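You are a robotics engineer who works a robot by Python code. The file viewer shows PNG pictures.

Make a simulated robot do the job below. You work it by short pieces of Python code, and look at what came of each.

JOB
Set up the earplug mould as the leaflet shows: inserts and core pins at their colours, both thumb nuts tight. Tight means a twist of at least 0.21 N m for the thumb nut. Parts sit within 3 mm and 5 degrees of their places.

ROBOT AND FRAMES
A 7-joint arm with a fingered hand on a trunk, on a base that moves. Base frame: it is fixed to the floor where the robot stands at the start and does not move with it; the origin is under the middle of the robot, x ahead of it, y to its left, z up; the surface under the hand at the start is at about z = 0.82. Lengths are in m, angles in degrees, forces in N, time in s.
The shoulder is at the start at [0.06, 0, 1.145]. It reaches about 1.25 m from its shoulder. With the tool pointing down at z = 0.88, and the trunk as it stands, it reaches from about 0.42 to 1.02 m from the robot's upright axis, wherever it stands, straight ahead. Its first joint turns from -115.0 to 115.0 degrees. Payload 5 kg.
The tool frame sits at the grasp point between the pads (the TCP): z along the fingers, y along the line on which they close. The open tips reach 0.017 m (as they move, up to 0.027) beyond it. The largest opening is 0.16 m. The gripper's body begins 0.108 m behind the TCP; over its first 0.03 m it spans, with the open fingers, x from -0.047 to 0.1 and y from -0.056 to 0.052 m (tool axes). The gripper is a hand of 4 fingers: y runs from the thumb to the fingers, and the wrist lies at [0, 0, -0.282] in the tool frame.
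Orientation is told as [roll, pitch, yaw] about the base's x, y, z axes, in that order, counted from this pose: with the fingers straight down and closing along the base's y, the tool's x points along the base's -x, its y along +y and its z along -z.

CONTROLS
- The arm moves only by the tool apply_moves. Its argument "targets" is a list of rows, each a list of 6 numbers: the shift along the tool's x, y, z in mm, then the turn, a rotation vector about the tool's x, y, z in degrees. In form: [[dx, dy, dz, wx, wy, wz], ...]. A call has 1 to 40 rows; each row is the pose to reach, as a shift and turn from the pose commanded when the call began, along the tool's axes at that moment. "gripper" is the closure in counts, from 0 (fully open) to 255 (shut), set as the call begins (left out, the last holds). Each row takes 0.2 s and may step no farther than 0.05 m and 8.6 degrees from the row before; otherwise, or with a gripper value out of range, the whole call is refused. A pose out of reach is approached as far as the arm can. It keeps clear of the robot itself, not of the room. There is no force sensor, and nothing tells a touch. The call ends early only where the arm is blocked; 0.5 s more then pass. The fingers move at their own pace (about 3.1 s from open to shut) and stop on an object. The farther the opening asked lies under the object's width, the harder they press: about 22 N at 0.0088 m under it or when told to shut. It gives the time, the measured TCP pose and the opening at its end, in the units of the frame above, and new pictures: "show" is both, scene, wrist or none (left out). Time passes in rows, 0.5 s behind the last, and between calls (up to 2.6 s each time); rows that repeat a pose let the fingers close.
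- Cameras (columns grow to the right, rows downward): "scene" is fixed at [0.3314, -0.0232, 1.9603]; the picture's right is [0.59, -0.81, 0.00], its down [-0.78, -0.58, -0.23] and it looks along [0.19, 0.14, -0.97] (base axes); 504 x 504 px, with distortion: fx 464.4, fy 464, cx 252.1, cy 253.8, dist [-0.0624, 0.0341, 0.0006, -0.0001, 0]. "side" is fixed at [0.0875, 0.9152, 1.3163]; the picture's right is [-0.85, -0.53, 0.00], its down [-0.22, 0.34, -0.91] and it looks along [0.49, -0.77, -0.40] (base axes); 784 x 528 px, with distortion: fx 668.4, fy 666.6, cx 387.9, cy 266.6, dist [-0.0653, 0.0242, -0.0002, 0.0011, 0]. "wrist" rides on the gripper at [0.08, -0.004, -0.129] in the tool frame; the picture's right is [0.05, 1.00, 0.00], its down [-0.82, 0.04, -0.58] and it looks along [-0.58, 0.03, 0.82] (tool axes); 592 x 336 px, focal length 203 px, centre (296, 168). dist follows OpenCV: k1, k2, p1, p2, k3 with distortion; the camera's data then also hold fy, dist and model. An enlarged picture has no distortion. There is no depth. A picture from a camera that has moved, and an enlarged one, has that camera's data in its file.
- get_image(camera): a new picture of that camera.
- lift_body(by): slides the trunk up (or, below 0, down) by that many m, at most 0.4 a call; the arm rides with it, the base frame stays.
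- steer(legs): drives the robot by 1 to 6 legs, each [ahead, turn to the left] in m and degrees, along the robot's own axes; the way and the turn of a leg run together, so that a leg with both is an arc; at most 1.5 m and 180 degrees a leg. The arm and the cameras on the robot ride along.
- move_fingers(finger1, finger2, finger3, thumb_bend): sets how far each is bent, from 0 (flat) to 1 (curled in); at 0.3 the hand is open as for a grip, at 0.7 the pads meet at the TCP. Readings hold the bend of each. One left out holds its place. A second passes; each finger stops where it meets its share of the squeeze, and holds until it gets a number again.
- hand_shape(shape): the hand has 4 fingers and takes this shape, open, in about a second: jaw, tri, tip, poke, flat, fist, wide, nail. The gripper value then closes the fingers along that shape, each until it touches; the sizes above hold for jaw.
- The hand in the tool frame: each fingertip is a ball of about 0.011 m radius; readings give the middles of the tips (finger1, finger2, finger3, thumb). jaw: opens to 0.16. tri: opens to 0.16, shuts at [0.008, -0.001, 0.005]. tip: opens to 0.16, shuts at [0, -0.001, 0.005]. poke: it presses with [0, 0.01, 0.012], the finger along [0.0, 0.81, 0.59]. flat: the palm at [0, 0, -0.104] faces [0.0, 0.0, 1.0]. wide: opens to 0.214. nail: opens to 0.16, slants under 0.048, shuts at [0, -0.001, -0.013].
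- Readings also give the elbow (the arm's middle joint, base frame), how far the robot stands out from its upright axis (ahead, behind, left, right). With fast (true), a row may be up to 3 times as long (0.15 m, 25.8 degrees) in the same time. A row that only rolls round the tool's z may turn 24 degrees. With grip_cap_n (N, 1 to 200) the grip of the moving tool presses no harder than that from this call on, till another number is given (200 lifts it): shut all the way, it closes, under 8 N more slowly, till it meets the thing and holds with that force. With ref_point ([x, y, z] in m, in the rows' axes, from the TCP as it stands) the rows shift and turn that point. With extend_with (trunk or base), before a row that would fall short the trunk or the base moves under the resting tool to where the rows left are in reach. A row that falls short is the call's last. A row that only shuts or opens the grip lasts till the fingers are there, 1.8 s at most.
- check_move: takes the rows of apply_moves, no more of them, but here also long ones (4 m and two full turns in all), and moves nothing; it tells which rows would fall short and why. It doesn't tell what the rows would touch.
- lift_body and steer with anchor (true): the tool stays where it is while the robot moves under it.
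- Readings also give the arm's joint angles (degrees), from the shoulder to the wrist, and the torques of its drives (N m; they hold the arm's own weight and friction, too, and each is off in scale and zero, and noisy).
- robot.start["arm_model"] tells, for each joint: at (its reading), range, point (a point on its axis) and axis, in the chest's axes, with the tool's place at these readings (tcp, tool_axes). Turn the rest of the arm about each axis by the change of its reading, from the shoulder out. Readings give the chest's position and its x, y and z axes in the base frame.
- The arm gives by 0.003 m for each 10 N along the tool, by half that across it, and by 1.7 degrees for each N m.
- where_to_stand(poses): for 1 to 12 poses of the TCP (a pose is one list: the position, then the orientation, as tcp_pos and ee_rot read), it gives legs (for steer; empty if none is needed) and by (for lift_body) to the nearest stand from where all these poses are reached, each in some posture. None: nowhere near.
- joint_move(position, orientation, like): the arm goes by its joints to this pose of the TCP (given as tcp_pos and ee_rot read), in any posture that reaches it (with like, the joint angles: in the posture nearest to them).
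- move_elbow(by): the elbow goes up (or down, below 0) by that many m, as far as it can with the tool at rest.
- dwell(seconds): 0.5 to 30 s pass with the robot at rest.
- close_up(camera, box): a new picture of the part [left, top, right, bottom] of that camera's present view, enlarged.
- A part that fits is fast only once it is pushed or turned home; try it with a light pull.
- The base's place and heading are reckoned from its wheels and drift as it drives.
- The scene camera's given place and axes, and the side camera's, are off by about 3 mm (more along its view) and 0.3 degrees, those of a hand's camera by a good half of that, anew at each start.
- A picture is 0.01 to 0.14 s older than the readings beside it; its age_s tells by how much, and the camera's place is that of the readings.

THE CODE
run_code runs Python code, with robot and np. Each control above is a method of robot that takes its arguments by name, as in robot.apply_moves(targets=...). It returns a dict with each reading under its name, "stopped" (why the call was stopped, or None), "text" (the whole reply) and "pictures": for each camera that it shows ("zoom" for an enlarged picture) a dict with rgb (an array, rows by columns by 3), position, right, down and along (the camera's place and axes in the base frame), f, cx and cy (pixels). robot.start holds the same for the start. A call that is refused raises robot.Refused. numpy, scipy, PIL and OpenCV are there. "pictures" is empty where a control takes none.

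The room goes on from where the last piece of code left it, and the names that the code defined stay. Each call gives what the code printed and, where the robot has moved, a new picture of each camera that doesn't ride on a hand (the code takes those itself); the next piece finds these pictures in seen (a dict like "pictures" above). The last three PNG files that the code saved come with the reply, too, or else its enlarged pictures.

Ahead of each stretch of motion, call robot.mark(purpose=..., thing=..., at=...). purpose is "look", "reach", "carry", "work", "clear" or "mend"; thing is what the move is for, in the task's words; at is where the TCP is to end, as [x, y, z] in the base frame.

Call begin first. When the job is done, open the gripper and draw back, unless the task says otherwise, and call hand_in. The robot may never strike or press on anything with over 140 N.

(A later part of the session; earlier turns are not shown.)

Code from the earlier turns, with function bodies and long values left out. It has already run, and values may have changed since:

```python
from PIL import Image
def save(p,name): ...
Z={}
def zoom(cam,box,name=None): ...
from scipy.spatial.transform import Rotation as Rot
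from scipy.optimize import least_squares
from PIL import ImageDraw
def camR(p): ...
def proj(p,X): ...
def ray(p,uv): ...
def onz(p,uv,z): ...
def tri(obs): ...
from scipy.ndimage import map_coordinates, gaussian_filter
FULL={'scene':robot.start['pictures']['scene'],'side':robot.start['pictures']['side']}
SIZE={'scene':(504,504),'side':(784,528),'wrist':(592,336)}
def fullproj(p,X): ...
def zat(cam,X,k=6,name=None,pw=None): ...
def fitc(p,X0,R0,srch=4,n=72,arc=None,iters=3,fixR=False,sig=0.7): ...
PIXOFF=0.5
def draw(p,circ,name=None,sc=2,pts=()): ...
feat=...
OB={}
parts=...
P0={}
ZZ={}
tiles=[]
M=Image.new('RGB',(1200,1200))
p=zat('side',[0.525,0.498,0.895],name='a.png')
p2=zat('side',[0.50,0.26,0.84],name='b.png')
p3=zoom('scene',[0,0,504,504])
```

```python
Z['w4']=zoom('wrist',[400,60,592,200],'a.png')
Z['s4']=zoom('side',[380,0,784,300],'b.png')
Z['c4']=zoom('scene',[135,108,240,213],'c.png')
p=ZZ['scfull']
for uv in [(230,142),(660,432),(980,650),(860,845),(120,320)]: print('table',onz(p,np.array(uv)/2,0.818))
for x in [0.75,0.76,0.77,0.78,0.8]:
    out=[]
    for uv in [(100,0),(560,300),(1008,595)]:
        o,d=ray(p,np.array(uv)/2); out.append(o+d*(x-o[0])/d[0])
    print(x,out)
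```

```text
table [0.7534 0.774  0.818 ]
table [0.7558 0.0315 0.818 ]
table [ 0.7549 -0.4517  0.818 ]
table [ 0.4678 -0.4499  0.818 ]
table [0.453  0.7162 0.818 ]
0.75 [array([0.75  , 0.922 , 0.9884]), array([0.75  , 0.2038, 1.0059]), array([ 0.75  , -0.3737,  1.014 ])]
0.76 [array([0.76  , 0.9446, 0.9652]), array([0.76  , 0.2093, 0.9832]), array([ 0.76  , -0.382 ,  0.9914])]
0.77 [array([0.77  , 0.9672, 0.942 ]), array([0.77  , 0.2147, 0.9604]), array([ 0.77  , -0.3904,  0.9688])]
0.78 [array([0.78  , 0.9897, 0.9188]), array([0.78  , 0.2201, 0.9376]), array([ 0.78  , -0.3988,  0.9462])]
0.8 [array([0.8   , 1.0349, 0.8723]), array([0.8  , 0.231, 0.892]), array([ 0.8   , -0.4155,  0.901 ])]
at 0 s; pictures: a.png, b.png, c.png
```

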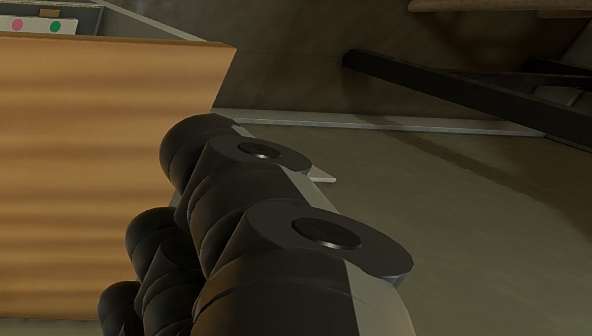

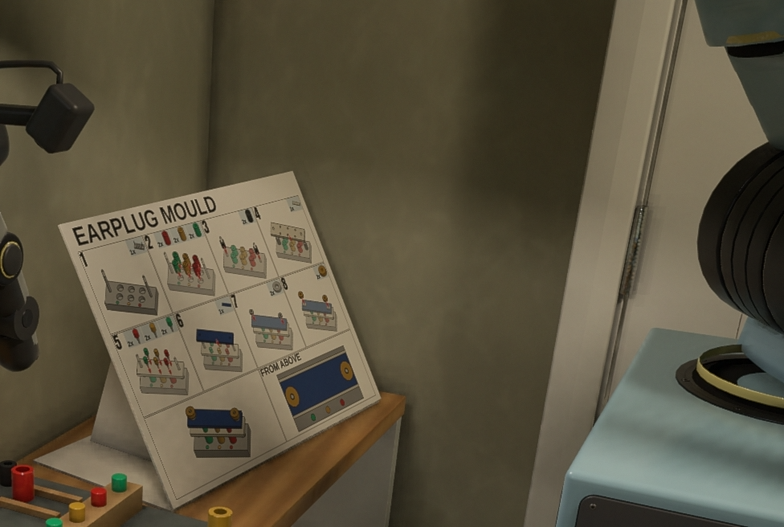

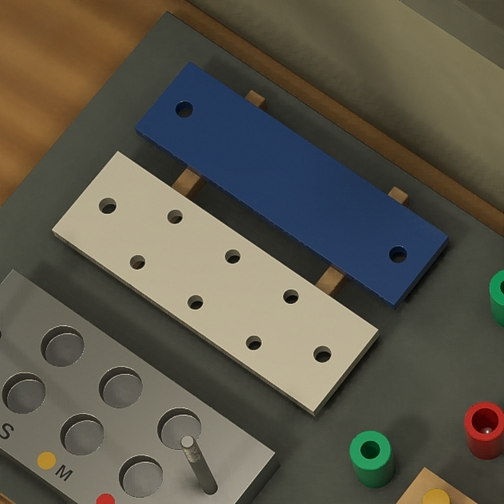

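```python
for uv in [(215,108),(510,122)]: print('floor line',onz(Z['w4'],uv,0.0))
for uv in [(235,122),(545,136)]:
    print('baseboard top',[onz(Z['w4'],uv,z) for z in (0.08,0.1)])
p=ZZ['scfull']
for xw in [0.77,0.79,0.81,0.83,0.85]:
    o,d=ray(p,np.array((770,28))/2);A=o+d*(xw-o[0])/d[0]
    o,d=ray(p,np.array((1008,165))/2);B=o+d*(xw-o[0])/d[0]
    z=(A[2]+B[2])/2
    print(xw,A,B,'front',onz(p,np.array((560,285))/2,z),onz(p,np.array((1008,575))/2,z),onz(p,np.array((130,0))/2,z))
# room corner in side cam
for uv in [(214,0),(207,180)]:
    o,d=ray(Z['s4'],uv);print([o+d*(x-o[0])/d[0] for x in (0.77,0.8,0.83)])
# leaflet corners
print('leaf TL',tri([(p,(713/2,421/2)),(Z['s4'],(59,224))]))
print('leaf BL',tri([(p,(588/2,565/2)),(Z['s4'],(176,511))]))
print('leaf BR',tri([(p,(838/2,812/2)),(Z['s4'],(381,401))]))
print('table FR',tri([(p,(860/2,845/2)),(Z['s4'],(405,396))]))
Z['c5']=zoom('scene',[230,0,504,274],'a.png')
Z['s5']=zoom('side',[0,0,500,340],'b.png')
```

```text
floor line [0.7411 1.3554 0.    ]
floor line [0.7373 2.1398 0.    ]
baseboard top [array([0.749 , 1.3632, 0.08  ]), array([0.7426, 1.348 , 0.1   ])]
baseboard top [array([0.744, 2.148, 0.08 ]), array([0.7377, 2.1193, 0.1   ])]
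0.77 [0.77   0.0922 1.4802] [ 0.77   -0.0744  1.483 ] front [0.5491 0.0962 1.4816] [ 0.5527 -0.1953  1.4816] [0.5487 0.4272 1.4816]
0.79 [0.79   0.0975 1.4583] [ 0.79   -0.0768  1.4612] front [0.559  0.1016 1.4597] [ 0.5627 -0.2031  1.4597] [0.5586 0.4477 1.4597]
0.81 [0.81   0.1028 1.4364] [ 0.81   -0.0791  1.4394] front [0.5689 0.107  1.4379] [ 0.5728 -0.211   1.4379] [0.5685 0.4683 1.4379]
0.83 [0.83   0.108  1.4145] [ 0.83   -0.0814  1.4177] front [0.5788 0.1125 1.4161] [ 0.5829 -0.2188  1.4161] [0.5785 0.4888 1.4161]
0.85 [0.85   0.1133 1.3926] [ 0.85   -0.0838  1.3959] front [0.5888 0.1179 1.3943] [ 0.593  -0.2266  1.3943] [0.5884 0.5093 1.3943]
[array([ 0.77  , -0.4822,  1.2748]), array([ 0.8   , -0.5436,  1.273 ]), array([ 0.83  , -0.605 ,  1.2711])]
[array([ 0.77  , -0.485 ,  1.0524]), array([ 0.8   , -0.5466,  1.0408]), array([ 0.83  , -0.6081,  1.0292])]
leaf TL (array([ 0.6994, -0.018 ,  1.0836]), [np.float64(0.0006604068736248315), np.float64(0.0006604068736248865)])
leaf BL (array([0.5509, 0.0053, 0.8209]), [np.float64(0.0018244374548051206), np.float64(0.0018244374548050573)])
leaf BR (array([ 0.4824, -0.4091,  0.8196]), [np.float64(0.001826299737895077), np.float64(0.001826299737895056)])
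table FR (array([ 0.4657, -0.4511,  0.8164]), [np.float64(0.0023651166108620827), np.float64(0.002365116610862191)])
at 0 s; pictures: a.png, b.png
```

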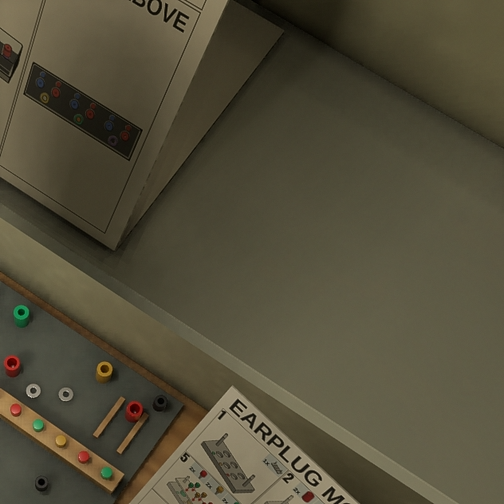

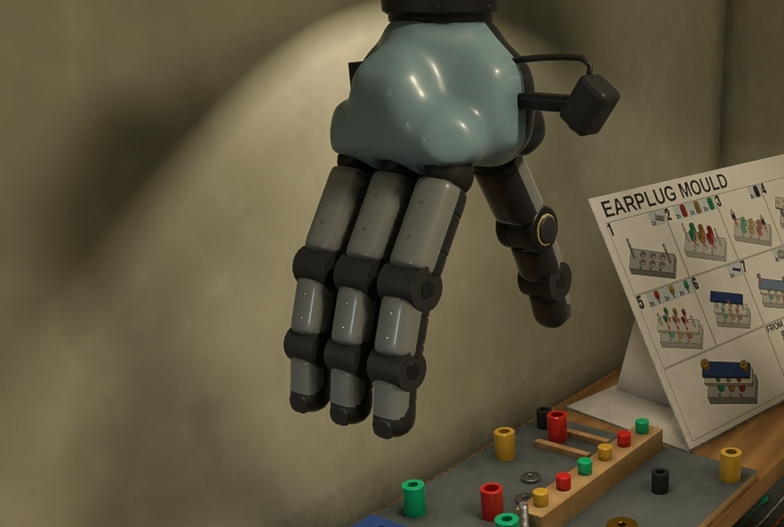

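```python
pl={
'W_L':{'c4':(107,206),'s3':(304,391),'w2':(478,129),'R':.0048},
'W_R':{'c4':(322,354),'s3':(594,193),'w2':(135,116),'R':.0048},
'W_G0':{'c4':(137,262),'s3':(413,355),'w2':(400,93),'R':.0041},
'W_R0':{'c4':(253,343),'s3':(567,247),'w2':(210,86),'R':.0041},
'W_G1':{'c4':(175,216),'s3':(344,326),'w2':(399,158),'R':.0041},
'W_Y1':{'c4':(233,256),'s3':(425,272),'w2':(309,155),'R':.0041},
'W_R1':{'c4':(291,296),'s3':(501,221),'w2':(217,151),'R':.0041},
'B_L':{'c4':(184,109),'s3':(159,329),'w2':(474,256),'R':.0048},
'B_R':{'c4':(397,254),'s3':(456,146),'w2':(158,245),'R':.0048},
}
for n,f in pl.items():
    X0,_=tri([(Z[k],f[k]) for k in f if k!='R']);ob=[];rr=[]
    for k in f:
        if k=='R':continue
        X,R,uv,e=fitc(Z[k],onz(Z[k],f[k],X0[2]),f['R'],srch=2);ob.append((Z[k],uv));rr.append(round(R*1e3,2))
    OB[n]=ob;print(n,tri(ob)[0],rr)
cor={'Wc1':((52,229),(331,444),(520,71)),'Wc2':((118,151),(208,390),(510,185)),'Wc3':((378,329),(565,156),(107,171)),'Wc4':((314,411),(679,197),(87,55)),
'Bc1':((136,128),(173,375),(510,215)),'Bc2':((190,61),(77,332),(502,297)),'Bc3':((449,237),(441,114),(132,284)),'Bc4':((396,305),(531,147),(118,202))}
for n,(a,b,c) in cor.items(): print(n,tri([(Z['c4'],a),(Z['s3'],b),(Z['w2'],c)])[0])
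def zof(p,uv,xy):
    o,d=ray(p,uv);t=np.dot(np.array(xy)-o[:2],d[:2])/np.dot(d[:2],d[:2]);return o[2]+t*d[2]
X=onz(Z['s3'],(331,444),0.846);print('white thick',0.846-zof(Z['s3'],(333,464),X[:2]))
X=onz(Z['s3'],(173,375),0.846);print('blue thick',0.846-zof(Z['s3'],(176,393),X[:2]))
X=onz(Z['s1'],(343,473),0.85);print('base corner',X,zof(Z['s1'],(346,523),X[:2]))
for uv in [(633,221),(468,162),(164,394)]:print(onz(Z['s1'],uv,0.85))
for n in ['gA','rA','yA','kA','w2','n1','n2']:
    p=ZZ[n,'scene'];X=tri(OB[n])[0];X=onz(p,OB[n][0][1],X[2])
    print(n,fitc(p,X,{'g':.0052,'r':.0072,'y':.0062}.get(n[0],.0045),srch=3)[:2])
p=ZZ['stL'];X=onz(p,(386,136),0.9228)
print('thread end',zof(p,(395,238),X[:2]),'foot',zof(p,(420,466),X[:2]))
d=np.linalg.norm(X-p['position']);print('stud width',45/p['f']*np.dot(X-p['position'],p['along']))
Image.fromarray(p['rgb'][115:265,340:450]).resize((660,900),Image.BICUBIC).save('a.png')
p=ZZ['nuts'];X=onz(p,(353,360),0.842);print('nut rim',zof(p,(355,394),X[:2]))
X=onz(p,(130,133),0.8537);print('rack',X,zof(p,(131,226),X[:2]))
X=onz(p,(125,40),0.8677);print('pin head',zof(p,(127,95),X[:2]))
```

```text
W_L [0.6209 0.4973 0.8484] [np.float64(4.75), np.float64(4.74), np.float64(4.78)]
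W_R [0.6219 0.3486 0.8484] [np.float64(4.74), np.float64(4.69), np.float64(4.78)]
W_G0 [0.6046 0.463  0.8483] [np.float64(4.15), np.float64(4.12), np.float64(4.19)]
W_R0 [0.6051 0.3827 0.8483] [np.float64(4.14), np.float64(4.11), np.float64(4.2)]
W_G1 [0.6377 0.4633 0.8484] [np.float64(4.15), np.float64(4.14), np.float64(4.19)]
W_Y1 [0.638  0.4231 0.8484] [np.float64(4.13), np.float64(4.12), np.float64(4.18)]
W_R1 [0.6382 0.3829 0.8484] [np.float64(4.13), np.float64(4.12), np.float64(4.2)]
B_L [0.6912 0.4994 0.8485] [np.float64(4.83), np.float64(4.74), np.float64(4.82)]
B_R [0.6922 0.3507 0.8485] [np.float64(4.84), np.float64(4.72), np.float64(4.84)]
Wc1 [0.5916 0.5131 0.8486]
Wc2 [0.6499 0.5135 0.8478]
Wc3 [0.6509 0.3328 0.8487]
Wc4 [0.5933 0.3323 0.8479]
Bc1 [0.6666 0.5144 0.848 ]
Bc2 [0.7161 0.5149 0.8481]
Bc3 [0.7168 0.3346 0.8485]
Bc4 [0.6682 0.3342 0.8477]
white thick 0.007978951295844805
blue thick 0.007446996917732762
base corner [0.4755 0.513  0.85  ] 0.8284922303468095
[0.4759 0.3342 0.85  ]
[0.56   0.3345 0.85  ]
[0.5572 0.5152 0.85  ]
gA (array([0.591 , 0.2916, 0.8597]), np.float64(0.005141062800714467))
rA (array([0.64  , 0.2523, 0.8596]), np.float64(0.007125504838694797))
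yA (array([0.4789, 0.0574, 0.8598]), np.float64(0.006125797588465714))
kA (array([0.5279, 0.1189, 0.8502]), np.float64(0.004837571541676474))
w2 (array([0.6551, 0.1688, 0.8316]), np.float64(0.004521483885265226))
n1 (array([0.4934, 0.2889, 0.842 ]), np.float64(0.004671676825815523))
n2 (array([0.513 , 0.2183, 0.8419]), np.float64(0.004796731426506007))
thread end 0.9010483809486506 foot 0.850219542900905
stud width 0.008002459373612918
nut rim 0.8332823912810112
rack [0.5704 0.263  0.8537] 0.8285407606954525
pin head 0.8528385054240151
at 0 s; pictures: a.png
```

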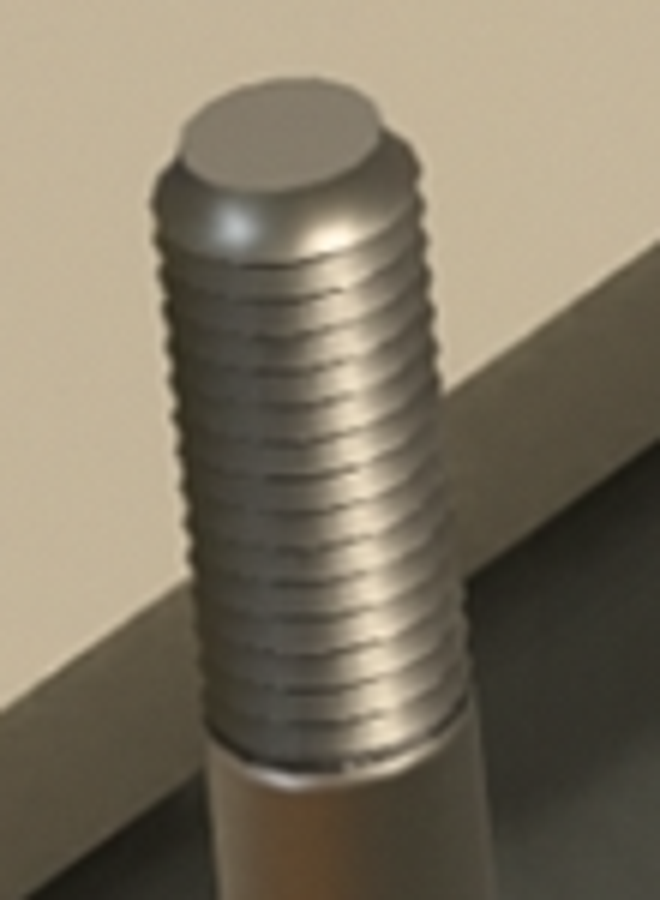

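```python
def which(p):
    for c in ['scene','side']:
        if np.allclose(p['position'],FULL[c]['position']):return c
    return 'wrist'
def corr(p,c):
    q=dict(p);R=camR(p)@Rot.from_rotvec(c[3:]).as_matrix().T
    q['position']=np.array(p['position'])+c[:3];q['right'],q['down'],q['along']=R;return q
names=list(OB);X0=np.array([tri(OB[n])[0] for n in names]);cams=['scene','side','wrist']
sg={'scene':np.r_[[.002]*3,[np.radians(.2)]*3],'side':np.r_[[.002]*3,[np.radians(.2)]*3],'wrist':np.r_[[.0012]*3,[np.radians(.15)]*3]}
grp=[['dG','dY','dR','hG0','hY0','hR0','hG1','hY1','hR1'],['gA','gB','rA','rB','yA','yB'],[n for n in names if n[:2] in('W_','B_')],[n for n in names if n[0]=='p']]
def res(v):
    C={c:v[6*i:6*i+6] for i,c in enumerate(cams)};X=v[18:].reshape(-1,3);r=[]
    for i,n in enumerate(names):
        for p,uv in OB[n]:
            o,d=ray(corr(p,C[which(p)]),uv);e=X[i]-o;r+=list((e-d*(e@d))/0.00012)
    for c in cams:r+=list(C[c]/sg[c])
    for g in grp:
        z=X[[names.index(n) for n in g],2];r+=list((z-z.mean())/0.0001)
    return np.array(r)
o=least_squares(res,np.r_[np.zeros(18),X0.ravel()],x_scale=1e-3,loss='soft_l1')
CC={c:o.x[6*i:6*i+6] for i,c in enumerate(cams)};P={n:o.x[18:].reshape(-1,3)[i] for i,n in enumerate(names)}
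for c in cams:print(c,CC[c][:3]*1e3,np.degrees(CC[c][3:]))
for n in names:print(n,P[n]*1e3)
print(np.sqrt(np.mean(o.fun**2)))
```

```text
scene [2.5176 1.7797 0.7924] [ 0.0189  0.1567 -0.0241]
side [0.9645 0.5719 1.964 ] [ 0.0136 -0.1232 -0.0451]
wrist [-1.2834 -0.8192 -1.0032] [ 0.0734 -0.0722  0.02  ]
dG [485.5934 470.6849 853.5395]
dY [485.768  430.6821 853.6245]
dR [486.0247 390.6833 853.574 ]
hG0 [507.954  464.8037 853.4367]
hY0 [508.184  424.7981 853.4323]
hR0 [508.4094 384.8186 853.4342]
hG1 [540.8899 464.9635 853.4886]
hY1 [541.1666 425.0136 853.4484]
hR1 [541.3843 385.0613 853.45  ]
stL [524.2609 498.9011 926.0587]
stR [525.0045 350.9313 926.1012]
gA [589.6247 292.6224 863.4849]
gB [707.0918 287.9985 863.5   ]
rA [638.3081 253.4075 863.4799]
rB [684.5173  76.7269 863.5464]
yA [477.9646  59.3822 863.4505]
yB [707.4263 143.4561 863.4992]
kA [526.808  120.9051 853.8551]
kB [718.4977  54.573  853.9118]
w1 [630.2408 210.5753 835.648 ]
w2 [653.4586 170.1582 835.5981]
n1 [492.5368 290.2046 845.6011]
n2 [512.0282 219.5588 845.5212]
pY1 [585.5914 245.4994 871.3877]
pR1 [585.928  207.5925 871.3927]
pG1 [586.1688 169.5538 871.4336]
pY2 [586.2365 131.4316 871.37  ]
pR2 [586.6133  93.4342 871.3325]
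pG2 [586.709   55.6077 871.3807]
W_L [619.7819 497.7976 851.7152]
W_R [620.5756 349.8429 851.7445]
W_G0 [603.452  463.7055 851.7142]
W_R0 [603.88   383.7333 851.733 ]
W_G1 [636.4661 463.9139 851.7296]
W_Y1 [636.6651 423.92   851.7386]
W_R1 [636.8969 383.934  851.7496]
B_L [689.8824 499.8418 851.7107]
B_R [690.6879 351.8635 851.735 ]
0.35878263971569385
at 0 s; pictures: none, as the robot has not moved
```

```python
R0=np.diag([-1.,1,-1])
def RR(psi,al=0,be=0): return Rot.from_euler('xyz',[-be,-al,psi],degrees=True).as_matrix()@R0
def Rread(r): return Rot.from_euler('xyz',r['ee_rot'],degrees=True).as_matrix()@R0
def cnt(w): return int(round(255*(1-w/0.16)))
def brief(r):
    print('t',r['time_s'],'tcp',r['tcp_pos'],'rot',r['ee_rot'],'w',r['grip_width'],'stop',r['stopped'])
    print('  j',r['joint angles'],'el',r['elbow'],'tq',r['joint torques']);print('  tips',np.array(r['fingertips']).round(4).tolist(),'bend',r['bend'])
robot.mark(purpose='reach',thing='green insert',at=[0.590,0.293,0.857])
r=robot.hand_shape(shape='tip');brief(r)
r=robot.lift_body(by=-0.15);print(r['text']);LAST=r
Z['t1']=zoom('side',[130,130,480,440],'a.png')
w=robot.get_image(camera='wrist')['pictures']['wrist'];Image.fromarray(w['rgb']).resize((1184,672),Image.LANCZOS).save('b.png')
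```

```text
t 0.9 tcp [0.4611, 0.485, 1.1142] rot [0.0, 0.0, 0.1] w 0.1598 stop None
  j [-31.8, 21.6, 23.5, 101.1, -9.8, 59.3, -31.1] el [0.2387, 0.1346, 1.595] tq [0.92, -26.49, 1.45, -12.73, 0.09, -0.02, 0.49]
  tips [[0.0301, 0.1237, -0.0142], [0.0001, 0.0899, 0.0069], [-0.031, 0.1245, -0.0141], [-0.0001, -0.0935, 0.0045]] bend [0.02, 0.3, 0.02, 0.25]
time_s: 3.3
tcp_pos: [0.4601, 0.4855, 0.964]
ee_rot: [0.0, 0.0, 0.1]
grip_width: 0.1598
shape: tip
bend: [0.02, 0.3, 0.02, 0.3]
fingertips: [[0.0301, 0.1237, -0.0142], [0.0001, 0.0899, 0.0069], [-0.031, 0.1245, -0.0141], [-0.0001, -0.0935, 0.0045]]
joint angles: [-31.8, 21.6, 23.5, 101.2, -9.8, 59.2, -31.1]
joint torques: [1.04, -26.65, 0.82, -12.84, -0.03, -0.05, 0.59]
elbow: [0.2382, 0.1304, 1.4453]
trunk travel left (down, up): [-0.35, 0.64]
robot x, y, heading: [-0.0018, 0.0018, -0.2]
stands out: [0.524, 0.31, 0.624, 0.35]
chest position: [0.0012, 0.0005, 0.9964]
chest axes: [[1.0, 0.0, -0.0002], [0.0, 1.0, -0.0004], [0.0002, 0.0004, 1.0]]
at 3 s; pictures: scene, side, a.png, b.png
```

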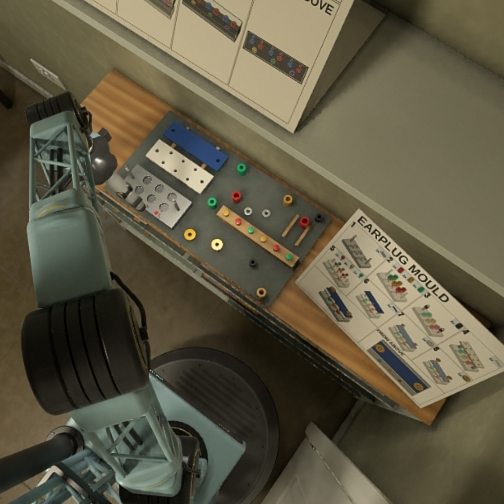

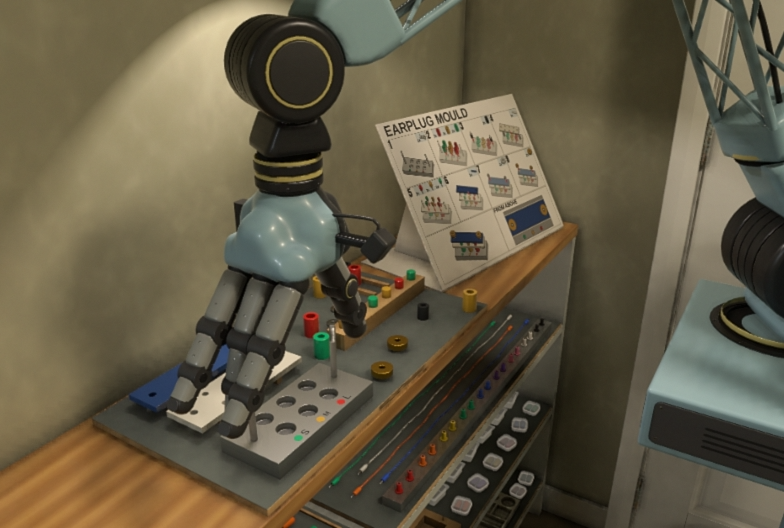

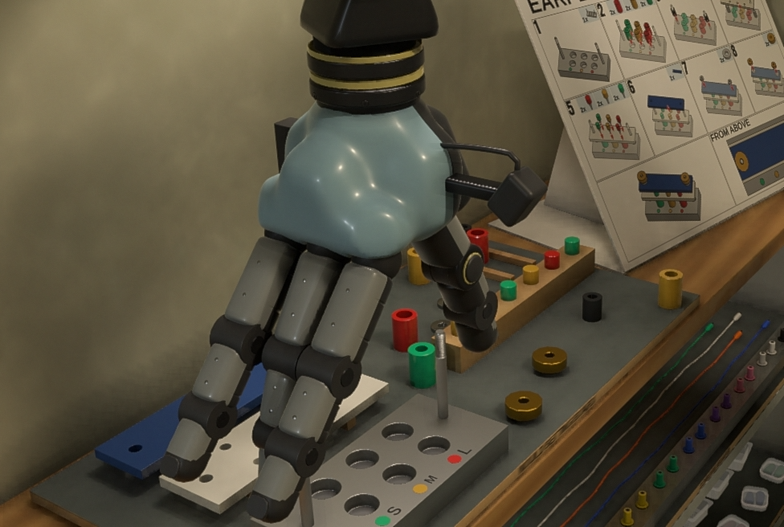

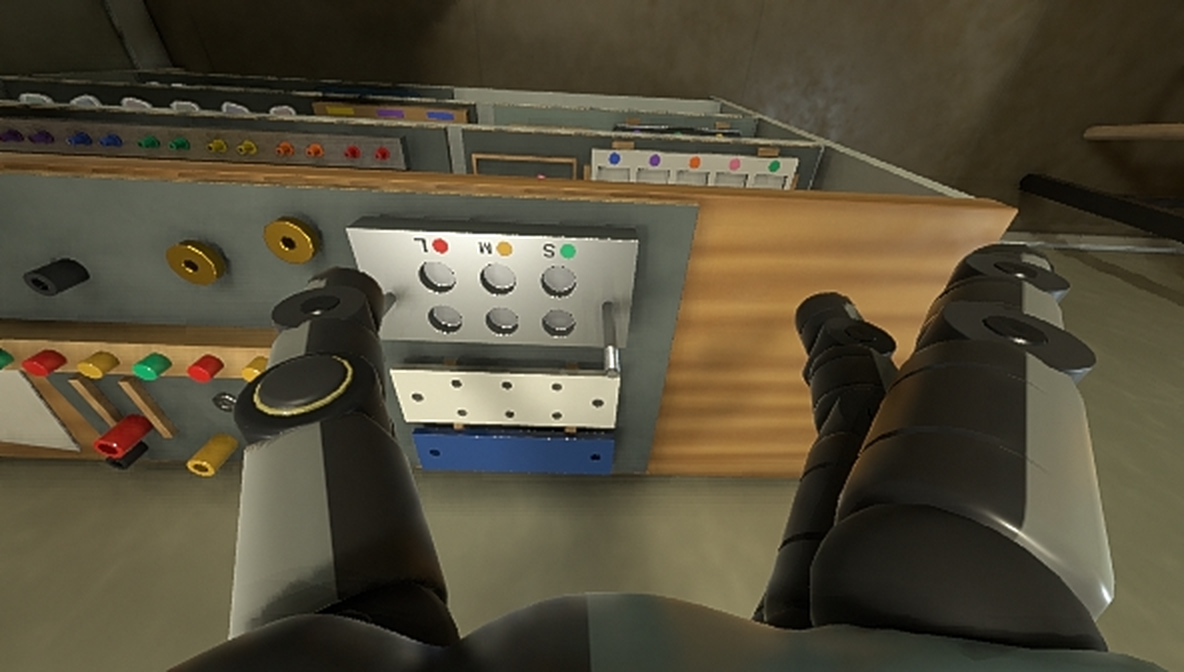

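```python
def cp(p):
    w=which(p); return corr(p,CC[w]) if w!='wrist' else p
def onplane(p,uv,X,n):
    o,d=ray(p,uv);return o+d*np.dot(X-o,n)/np.dot(d,n)
for nm,key,T,pts in [('jaw .3','h1',np.array([0.4606,0.4848,1.1146]),[((374,181),.045),((342,358),.044),((634,52),.016),((662,163),.014)]),('tip .02','t1',np.array([0.4603,0.4852,0.9645]),[((347,378),.045),((310,452),.044),((473,267),.016),((492,305),.014)])]:
    for uv,x in pts:
        X=onplane(cp(Z[key]),uv,T+R0@[x,0,0],np.array([1.,0,0]));print(nm,R0.T@(X-T))
RAD={n:(.005 if n[0]=='d' else .01175) for n in P if n[0] in 'dh'}
RAD.update({n:.00475 for n in ['W_L','W_R','B_L','B_R']});RAD.update({n:.00415 for n in ['W_G0','W_R0','W_G1','W_Y1','W_R1']})
def edgepts(p,X,R,srch=4,n=60,ax=None,arc=None,sig=0.7):
    if '_g' not in p:p['_g']=gaussian_filter(p['rgb'].astype(float),(sig,sig,0))
    img=p['_g'];th=np.linspace(0,2*np.pi,n,endpoint=False) if arc is None else np.radians(np.linspace(arc[0],arc[1],n))
    cs=np.c_[np.cos(th),np.sin(th),0*th];ts=np.c_[-np.sin(th),np.cos(th),0*th]
    if ax is not None: cs=cs@ax.T;ts=ts@ax.T
    Pp=proj(p,X+R*cs);T=proj(p,X+R*cs+1e-5*ts)-Pp;T/=np.linalg.norm(T,axis=1)[:,None];N=np.c_[T[:,1],-T[:,0]]
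    E,w=snap(img,Pp,N,srch);return th,E,N,w
def snap(img,Pp,N,srch):
    s=np.arange(-srch,srch+.01,.2);Q=Pp[:,None]+s[None,:,None]*N[:,None]
    v=np.stack([map_coordinates(img[...,c],[Q[...,1]-PIXOFF,Q[...,0]-PIXOFF],order=1,mode='nearest') for c in range(3)],-1)
    g=gaussian_filter(np.linalg.norm(np.gradient(v,s,axis=1),axis=-1),(0,2.5));j=g.argmax(1);w=g.max(1)
    H,W=img.shape[:2];ok=(Pp[:,0]>3)&(Pp[:,0]<W-3)&(Pp[:,1]>3)&(Pp[:,1]<H-3)&(j>0)&(j<len(s)-1)
    return Pp+s[j][:,None]*N,np.minimum(w/6,1)*ok
def pnp(pics,feats,c0=None,srchs=(12,5,2.5),prior=(.003,.15)):
    c=np.zeros(6) if c0 is None else np.array(c0,float);cc=c.copy()
    for sr in srchs:
        D=[]
        for p in pics:
            if '_g' not in p:p['_g']=gaussian_filter(p['rgb'].astype(float),(.7,.7,0))
            q=corr(p,c)
            for n in feats:
                X,R=(P[n],RAD[n]) if isinstance(n,str) else n
                th,E,N,w=edgepts(q,X,R,sr);k=w>0.3
                if k.sum()>8:D.append((p,(X+R*np.c_[np.cos(th),np.sin(th),0*th])[k],E[k],N[k],w[k]))
        def res(v):
            return np.concatenate([w*np.sum((proj(corr(p,v),X)-E)*N,1) for p,X,E,N,w in D]+[(v-cc)/np.r_[[prior[0]]*3,[np.radians(prior[1])]*3]*0.5])
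        o=least_squares(res,c,loss='cauchy',f_scale=max(0.4,sr/8),x_scale=1e-3);c=o.x
    return c,np.median(abs(o.fun)),len(D)
BASEF=['dG','dY','dR','hG0','hY0','hR0','hG1','hY1','hR1']
pa=zat('wrist',P['hY0'],k=4);pb=zat('wrist',P['W_Y1'],k=4)
c,e,n=pnp([pa,pb],list(RAD),c0=CC['wrist']);print(c[:3]*1e3,np.degrees(c[3:]),e,n)
draw(corr(pa,c),[(P[n],RAD[n]) for n in RAD],'a.png');draw(corr(pb,c),[(P[n],RAD[n]) for n in RAD],'b.png')
print({k:v for k,v in pa.items() if k not in('rgb','_g')})
print(R0.T@(pa['position']-np.array(LAST['tcp_pos'])))
```

```text
jaw .3 [ 0.045   0.0771 -0.0612]
jaw .3 [ 0.044   0.0911 -0.0227]
jaw .3 [ 0.016  -0.0652 -0.0581]
jaw .3 [ 0.014  -0.0807 -0.0214]
tip .02 [ 0.045   0.0827 -0.0695]
tip .02 [ 0.044   0.111  -0.0428]
tip .02 [ 0.016  -0.0649 -0.0619]
tip .02 [ 0.014  -0.0872 -0.0257]
[-1.1021 -0.6807  1.4124] [ 0.074  -0.133  -0.0315] 0.10103538886128165 20
{'position': array([0.3811, 0.4807, 1.0928]), 'right': array([-0.0524,  0.9987,  0.0005]), 'down': array([0.816 , 0.0425, 0.5766]), 'along': array([ 0.5758,  0.0307, -0.8171]), 'f': 811.6, 'cx': 488.0, 'cy': 280.0, 'age_s': 0.125}
[ 0.079  -0.0048 -0.1288]
at 3 s; pictures: a.png, b.png
```

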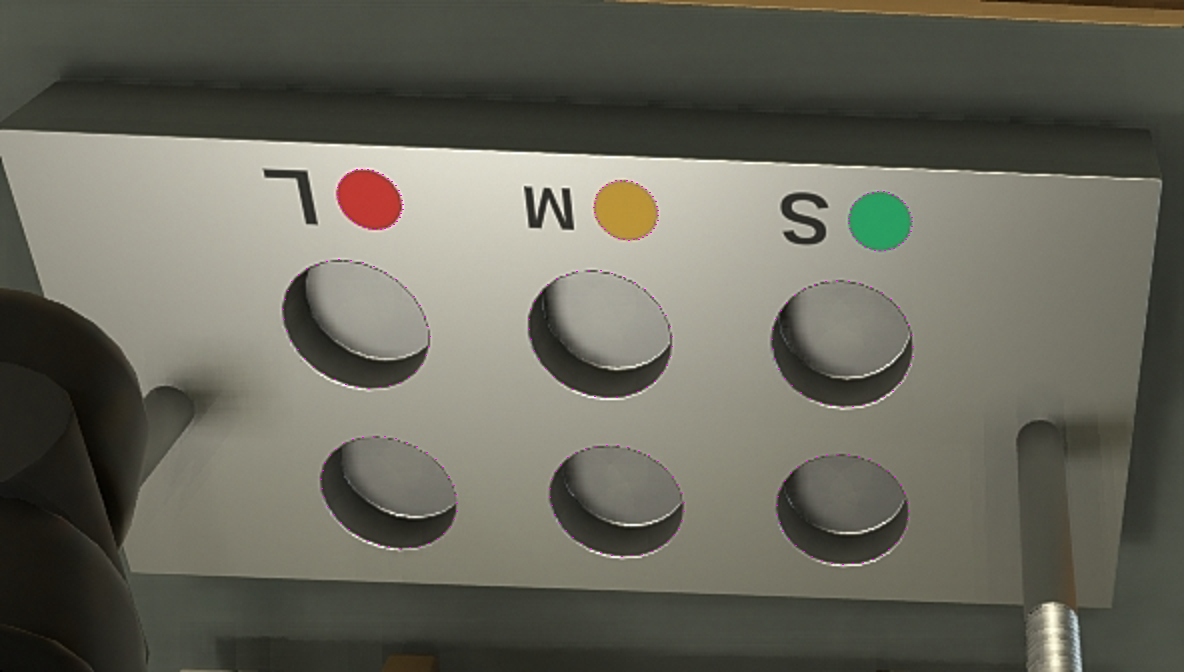

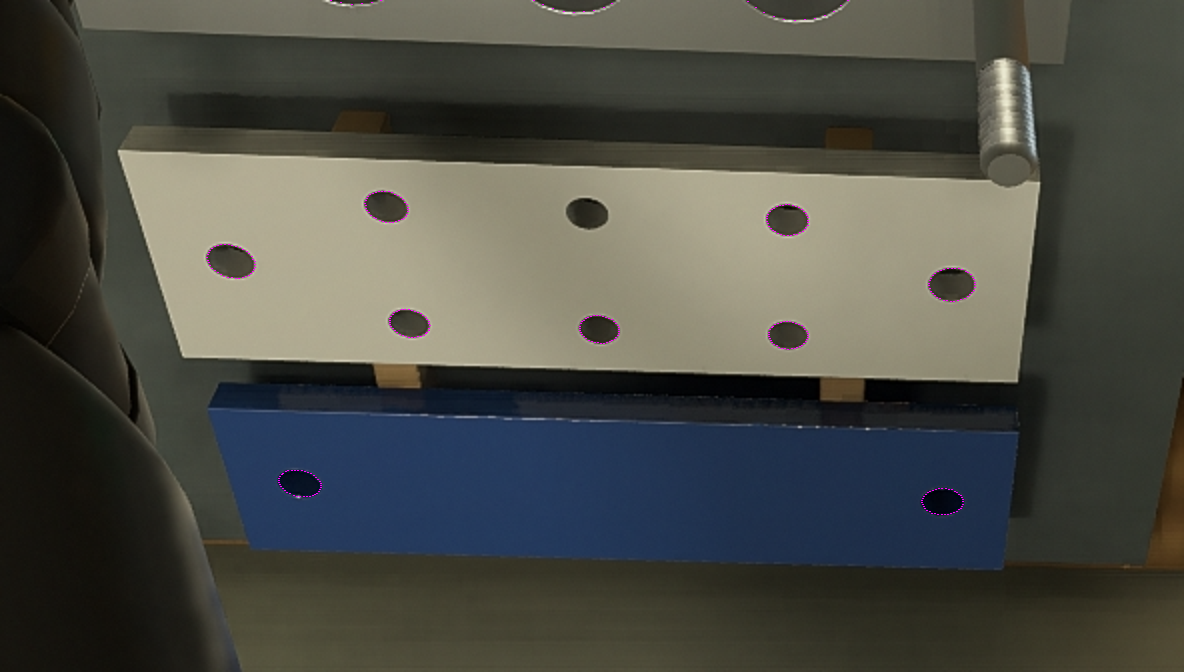

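```python
from scipy.spatial.transform import Slerp
CMD={'p':np.array([0.4604,0.4850,0.9645]),'R':RR(0.05)}
LOG=[]
def plan(wps,start=None,acc=0.012,blend=0.03,rstep=8.0):
    # wps: (pos,R,maxstep[,blend]); rounded corners, eased speed; returns poses per row
    s=start or CMD
    ps=[np.array(s['p'])]+[np.array(w[0],float) for w in wps];Rs=[s['R']]+[w[1] for w in wps]
    n=len(wps);ang=[np.degrees(Rot.from_matrix(Rs[i].T@Rs[i+1]).magnitude()) for i in range(n)]
    L=[max(np.linalg.norm(ps[i+1]-ps[i]),1e-6) for i in range(n)]
    sl=Slerp(np.arange(n+1),Rot.from_matrix(np.array(Rs)))
    def lin(u):
        i=min(int(u),n-1);return ps[i]+(u-i)*(ps[i+1]-ps[i])
    U=np.linspace(0,n,200*n+1);pts=np.array([lin(u) for u in U]);ur=U.copy()
    for k in range(1,n):
        b=wps[k-1][3] if len(wps[k-1])>3 else blend
        if b<=0:continue
        a0=min(b/L[k-1],.5);a1=min(b/L[k],.5);m=np.where((U>=k-a0)&(U<=k+a1))[0]
        if len(m)<3: continue
        A=pts[m[0]].copy();B=pts[m[-1]].copy();t=np.linspace(0,1,len(m))[:,None]
        pts[m]=(1-t)**2*A+2*t*(1-t)*ps[k]+t*t*B
        ur[m]=((1-t)**2*U[m[0]]+2*t*(1-t)*k+t*t*U[m[-1]])[:,0]
    rr=sl(np.clip(ur,0,n));dp=np.linalg.norm(np.diff(pts,axis=0),axis=1);da=np.degrees((rr[:-1].inv()*rr[1:]).magnitude())
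    ds=np.maximum(np.maximum(dp,da/rstep*0.03),1e-9)
    vm=np.array([wps[min(int(u),n-1)][2] for u in (U[:-1]+U[1:])/2])
    vm=np.minimum(vm*ds/np.maximum(dp,1e-12),rstep*ds/np.maximum(da,1e-12));v=np.r_[0,np.minimum(vm[:-1],vm[1:]),0]
    for i in range(1,len(v)):v[i]=min(v[i],np.sqrt(v[i-1]**2+2*acc*ds[i-1]))
    for i in range(len(v)-2,-1,-1):v[i]=min(v[i],np.sqrt(v[i+1]**2+2*acc*ds[i]))
    T=np.r_[0,np.cumsum(2*ds/np.maximum(v[:-1]+v[1:],1e-9))];N=max(1,int(np.ceil(T[-1]-1e-6)))
    ts=np.linspace(0,T[-1],N+1)[1:]
    return [(np.array([np.interp(t,T,pts[:,j]) for j in range(3)]),sl(np.clip(np.interp(t,T,ur),0,n)).as_matrix()) for t in ts]
def torows(poses):
    return [[round(float(x),3) for x in np.r_[CMD['R'].T@(p-CMD['p'])*1e3,np.degrees(Rot.from_matrix(CMD['R'].T@R).as_rotvec())]] for p,R in poses]
def run(poses,w=None,cap=None,quiet=False,**kw):
    global LAST
    for i in range(0,len(poses),40):
        ch=poses[i:i+40];a=dict(targets=torows(ch),**kw)
        if i==0:
            if w is not None:a['gripper']=int(np.clip(cnt(w),0,255))
            if cap is not None:a['grip_cap_n']=cap
        r=robot.apply_moves(**a);LAST=r;CMD['p'],CMD['R']=ch[-1][0].copy(),ch[-1][1].copy()
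        dp=(np.array(r['tcp_pos'])-CMD['p'])*1e3;dr=np.degrees(Rot.from_matrix(Rread(r)@CMD['R'].T).as_rotvec())
        if not quiet:print(f"[{len(ch)} rows] t={r['time_s']} cmd={CMD['p']} err={dp.round(1)} {dr.round(2)} w={r['grip_width']} j7={r['joint angles'][6]} stop={r['stopped']}")
        if r['stopped']: print(r['text']);raise RuntimeError('stopped')
    return r
def hold(n=1): return [(CMD['p'].copy(),CMD['R'].copy())]*n
Rg=RR(-65);g=P['gA']
ps=plan([([g[0]-0.005,g[1]+0.01,0.972],Rg,0.04,0.04),([g[0],g[1],0.900],Rg,0.025)])
for p,R in ps:print(p,Rot.from_matrix(R@R0.T).as_euler('xyz',degrees=True)[2].round(1))
print(robot.check_move(targets=torows(ps))['text'])
```

```text
[0.4632 0.4809 0.9647] -1.4
[0.4717 0.4685 0.9652] -5.9
[0.4853 0.4484 0.966 ] -13.0
[0.5    0.4269 0.9669] -20.7
[0.5146 0.4054 0.9678] -28.4
[0.5293 0.3838 0.9687] -36.0
[0.544  0.3623 0.9695] -43.7
[0.5587 0.3408 0.9704] -51.4
[0.5707 0.323  0.9696] -59.1
[0.5785 0.3114 0.9642] -65.0
[0.586  0.2995 0.9453] -65.0
[0.5881 0.2957 0.9219] -65.0
[0.5892 0.2934 0.9055] -65.0
[0.5896 0.2926 0.9   ] -65.0
every row is in reach
fingertips at the last pose, as now bent (base frame): [[0.69, 0.372, 0.914], [0.671, 0.33, 0.893], [0.715, 0.318, 0.914], [0.505, 0.253, 0.896]]
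at 3 s; pictures: scene, side
```

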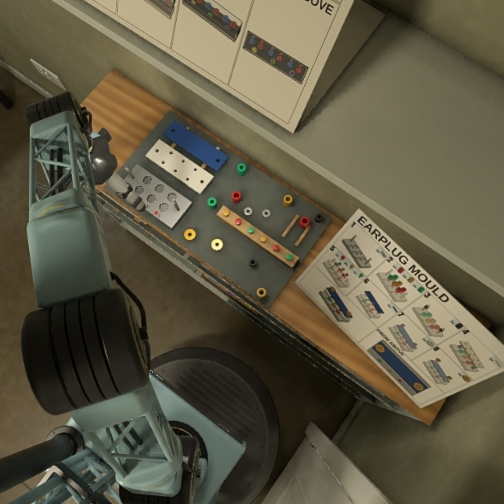

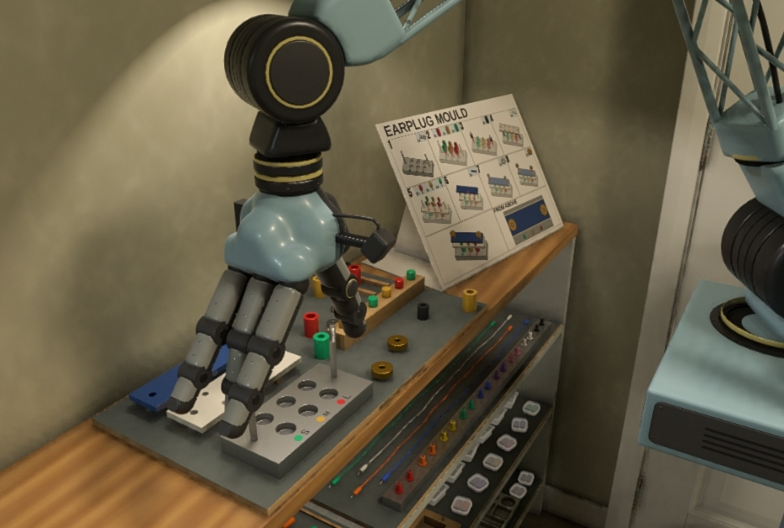

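```python
robot.mark(purpose='reach',thing='green insert',at=[0.590,0.293,0.865])
r=run(ps,w=0.036);brief(r)
def wfull(name=None):
    w=robot.get_image(camera='wrist')['pictures']['wrist']
    if name:Image.fromarray(w['rgb']).resize((1184,672),Image.LANCZOS).save(name)
    return w
w=wfull('b.png')
Z['t2']=zat('side',CMD['p']+[0,0,0.04],k=3,name='a.png')
Z['t3']=zoom('wrist',[186,110,406,235],'c.png')
```

```text
[14 rows] t=6.6 cmd=[0.5896 0.2926 0.9   ] err=[ 1.7  0.9 -0.6] [ 0.04 -0.09 -0.2 ] w=0.0356 j7=7.1 stop=None
t 6.6 tcp [0.5913, 0.2935, 0.8994] rot [0.1, 0.0, -65.2] w 0.0356 stop None
  j [-23.2, 21.8, 7.0, 108.4, -3.5, 50.0, 7.1] el [0.2666, 0.093, 1.448] tq [0.81, -26.59, -0.73, -12.04, -0.06, 0.14, 0.53]
  tips [[0.0303, 0.1222, -0.0127], [-0.0003, 0.0268, 0.0061], [-0.0302, 0.1222, -0.0128], [-0.0004, -0.0309, 0.0035]] bend [0.03, 0.62, 0.03, 0.61]
at 7 s; pictures: scene, side, b.png, a.png, c.png
```

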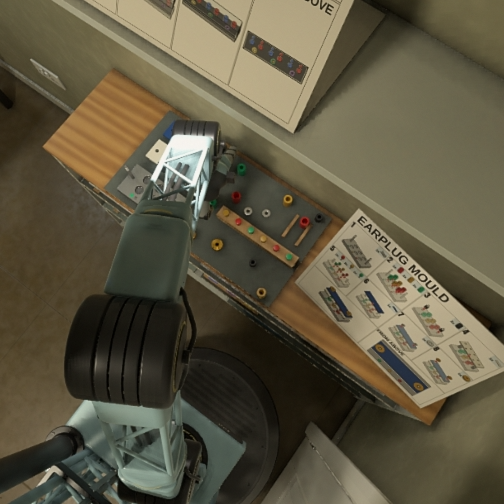

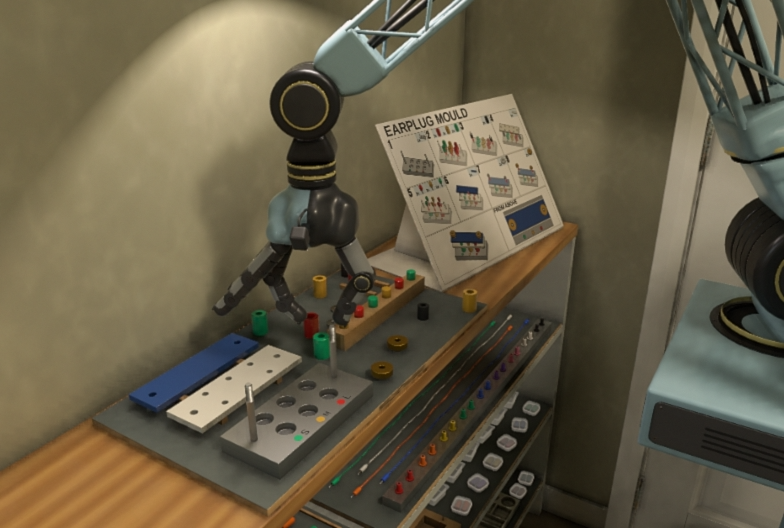

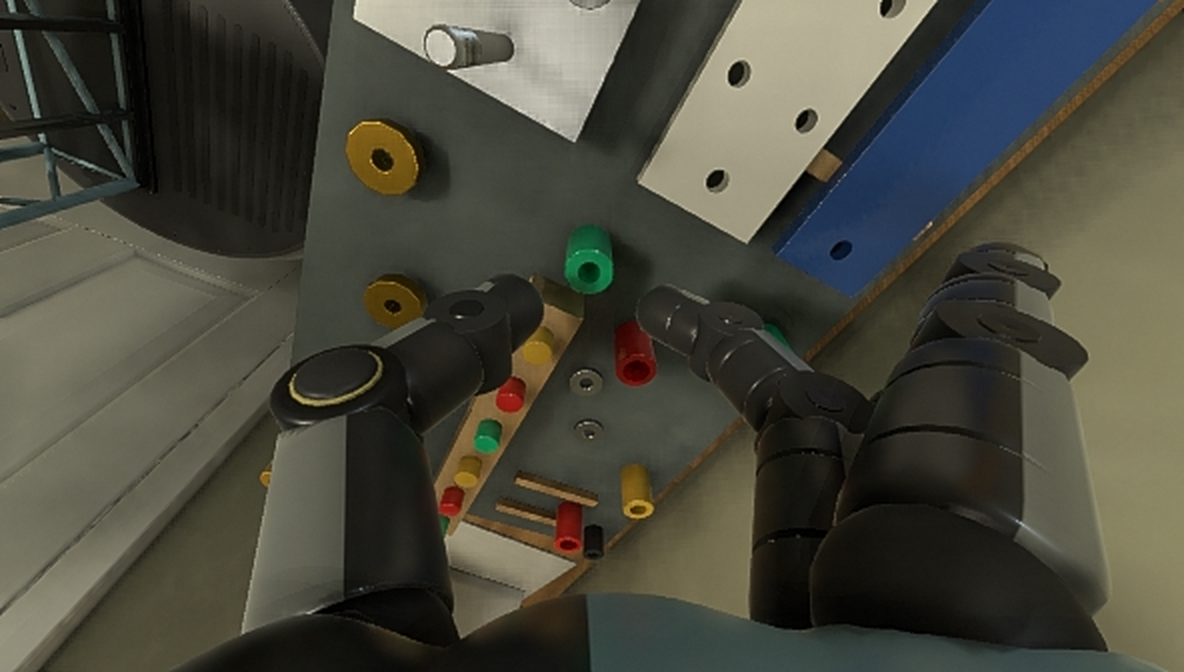

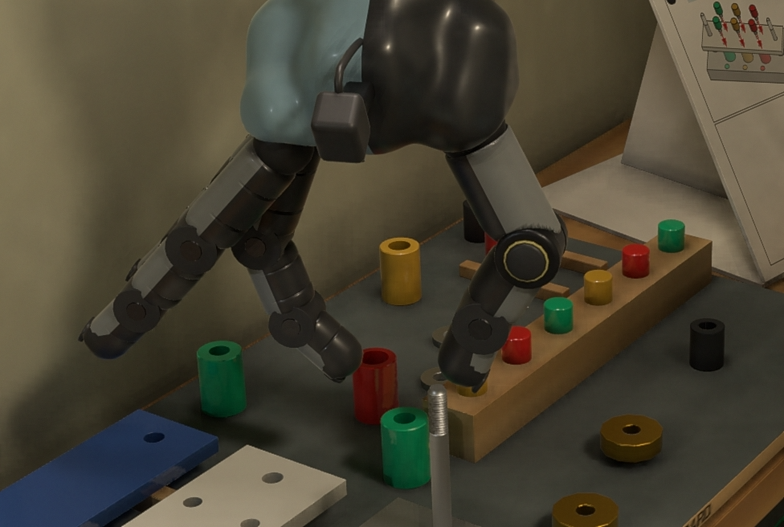

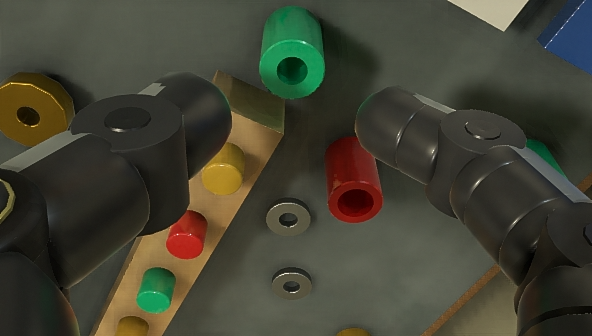

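```python
for n in P:
    if n[0] in 'gry':RAD[n]=.01095
RAD.update(stL=.00295,stR=.00295,w1=.0104,w2=.0104)
INN={'g':.00515,'y':.00615,'r':.00715}
pics=[zat('wrist',X,k=4,pw=w) for X in [P['W_R'],P['gA'],P['stR'],P['w2'],P['B_R']]]
feats=['W_R','B_R','W_R0','W_R1','W_Y1','stR','w1','w2']+[(P[n],INN[n[0]]) for n in ['gA','rA','yB','rB']]+['gA','rA','yB']
c,e,n=pnp(pics,feats,c0=[-.001,-.0007,0.0005,0,0,0],srchs=(14,8,4,2.5),prior=(.003,.3));print(c[:3]*1e3,np.degrees(c[3:]),e,n)
q=corr(pics[1],c)
print('cam in cmd tool frame',CMD['R'].T@(q['position']-CMD['p']),' nominal',CMD['R'].T@(pics[1]['position']-CMD['p']))
print(CMD['R'].T@camR(q).T)
def fitsph(p,X0,R,arc,srch=6,fixR=True):
    if '_g' not in p:p['_g']=gaussian_filter(p['rgb'].astype(float),(.7,.7,0))
    X=np.array(X0,float);th=np.radians(np.linspace(arc[0],arc[1],50))
    def sil(X,R):
        o=np.array(p['position']);v=X-o;d=np.linalg.norm(v);v=v/d;a=camR(p)[0];a=a-v*(a@v);a/=np.linalg.norm(a);b=np.cross(v,a)
        C=o+v*(d*d-R*R)/d;r=R*np.sqrt(d*d-R*R)/d
        return proj(p,C+r*(np.cos(th)[:,None]*a+np.sin(th)[:,None]*b))
    o,_=ray(p,(0,0));dist=np.linalg.norm(X-o)
    for sr in (srch,srch/2,2):
        S=sil(X,R);T=np.gradient(S,axis=0);T/=np.linalg.norm(T,axis=1)[:,None];N=np.c_[T[:,1],-T[:,0]];E,wt=snap(p['_g'],S,N,sr)
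        f=lambda v:np.r_[wt*np.sum((sil(v[:3],v[3])-E)*N,1),(np.linalg.norm(v[:3]-o)-dist)*1e4,(v[3]-R)*(1e4 if fixR else 0)]
        s=least_squares(f,np.r_[X,R],loss='cauchy',f_scale=1,x_scale=1e-3);X=s.x[:3];R=s.x[3]
    return X,R,sil(X,R),np.median(abs(s.fun))
tips=[CMD['p']+CMD['R']@np.array(LAST['fingertips'][i]) for i in (1,3)]
pw=corr(zat('wrist',(tips[0]+tips[1])/2,k=5,pw=w),c);psd=cp(zat('side',(tips[0]+tips[1])/2,k=6))
def drawpts(p,lists,name,sc=2):
    im=Image.fromarray(p['rgb']).resize((p['rgb'].shape[1]*sc,p['rgb'].shape[0]*sc),Image.BICUBIC);d=ImageDraw.Draw(im)
    for L in lists:
        for q in np.atleast_2d(L)*sc: d.rectangle([q[0]-.5,q[1]-.5,q[0]+.5,q[1]+.5],fill=(255,0,255))
    if name:im.save(name)
    return im
Lw=[];Ls=[]
for t,aw,as_ in zip(tips,[(130,280),(-100,50)],[(-60,70),(90,200)]):
    a=fitsph(pw,t,.011,aw,srch=20,fixR=False);b=fitsph(psd,t,.011,as_,srch=12,fixR=False);Lw.append(a[2]);Ls.append(b[2])
    X,e=tri([(pw,proj(pw,a[0])),(psd,proj(psd,b[0]))]);print('R',a[1],b[1],a[3],b[3],'tip-nominal',(X-t)*1e3,np.array(e)*1e3,'tool',CMD['R'].T@(X-CMD['p']))
drawpts(pw,Lw,'a.png');drawpts(psd,Ls,'b.png');draw(corr(pics[0],c),[(P[n],RAD[n]) for n in RAD],'c.png')
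```

```text
[-0.0341  1.1532  0.4018] [ 0.0707 -0.0821 -0.1124] 0.335057925001206 16
cam in cmd tool frame [ 0.0817 -0.0033 -0.1279]  nominal [ 0.0806 -0.0038 -0.1275]
[[ 0.0498 -0.8147 -0.5777]
 [ 0.9988  0.0386  0.0317]
 [-0.0036 -0.5786  0.8156]]
code20:17: RuntimeWarning: invalid value encountered in sqrt
  C=o+v*(d*d-R*R)/d;r=R*np.sqrt(d*d-R*R)/d
R 0.010570930370895227 0.00985714446808468 0.27559457278478905 0.30765968985738856 tip-nominal [1.6769 0.5178 0.6297] [0.3455 0.3455] tool [-0.0005  0.0285  0.0055]
R 0.013083346343054197 0.011964555531254998 0.2786723430737511 0.24692636776596988 tip-nominal [0.9929 0.9633 0.4099] [0.6018 0.6018] tool [ 0.0001 -0.0296  0.0031]
at 7 s; pictures: a.png, b.png, c.png
```

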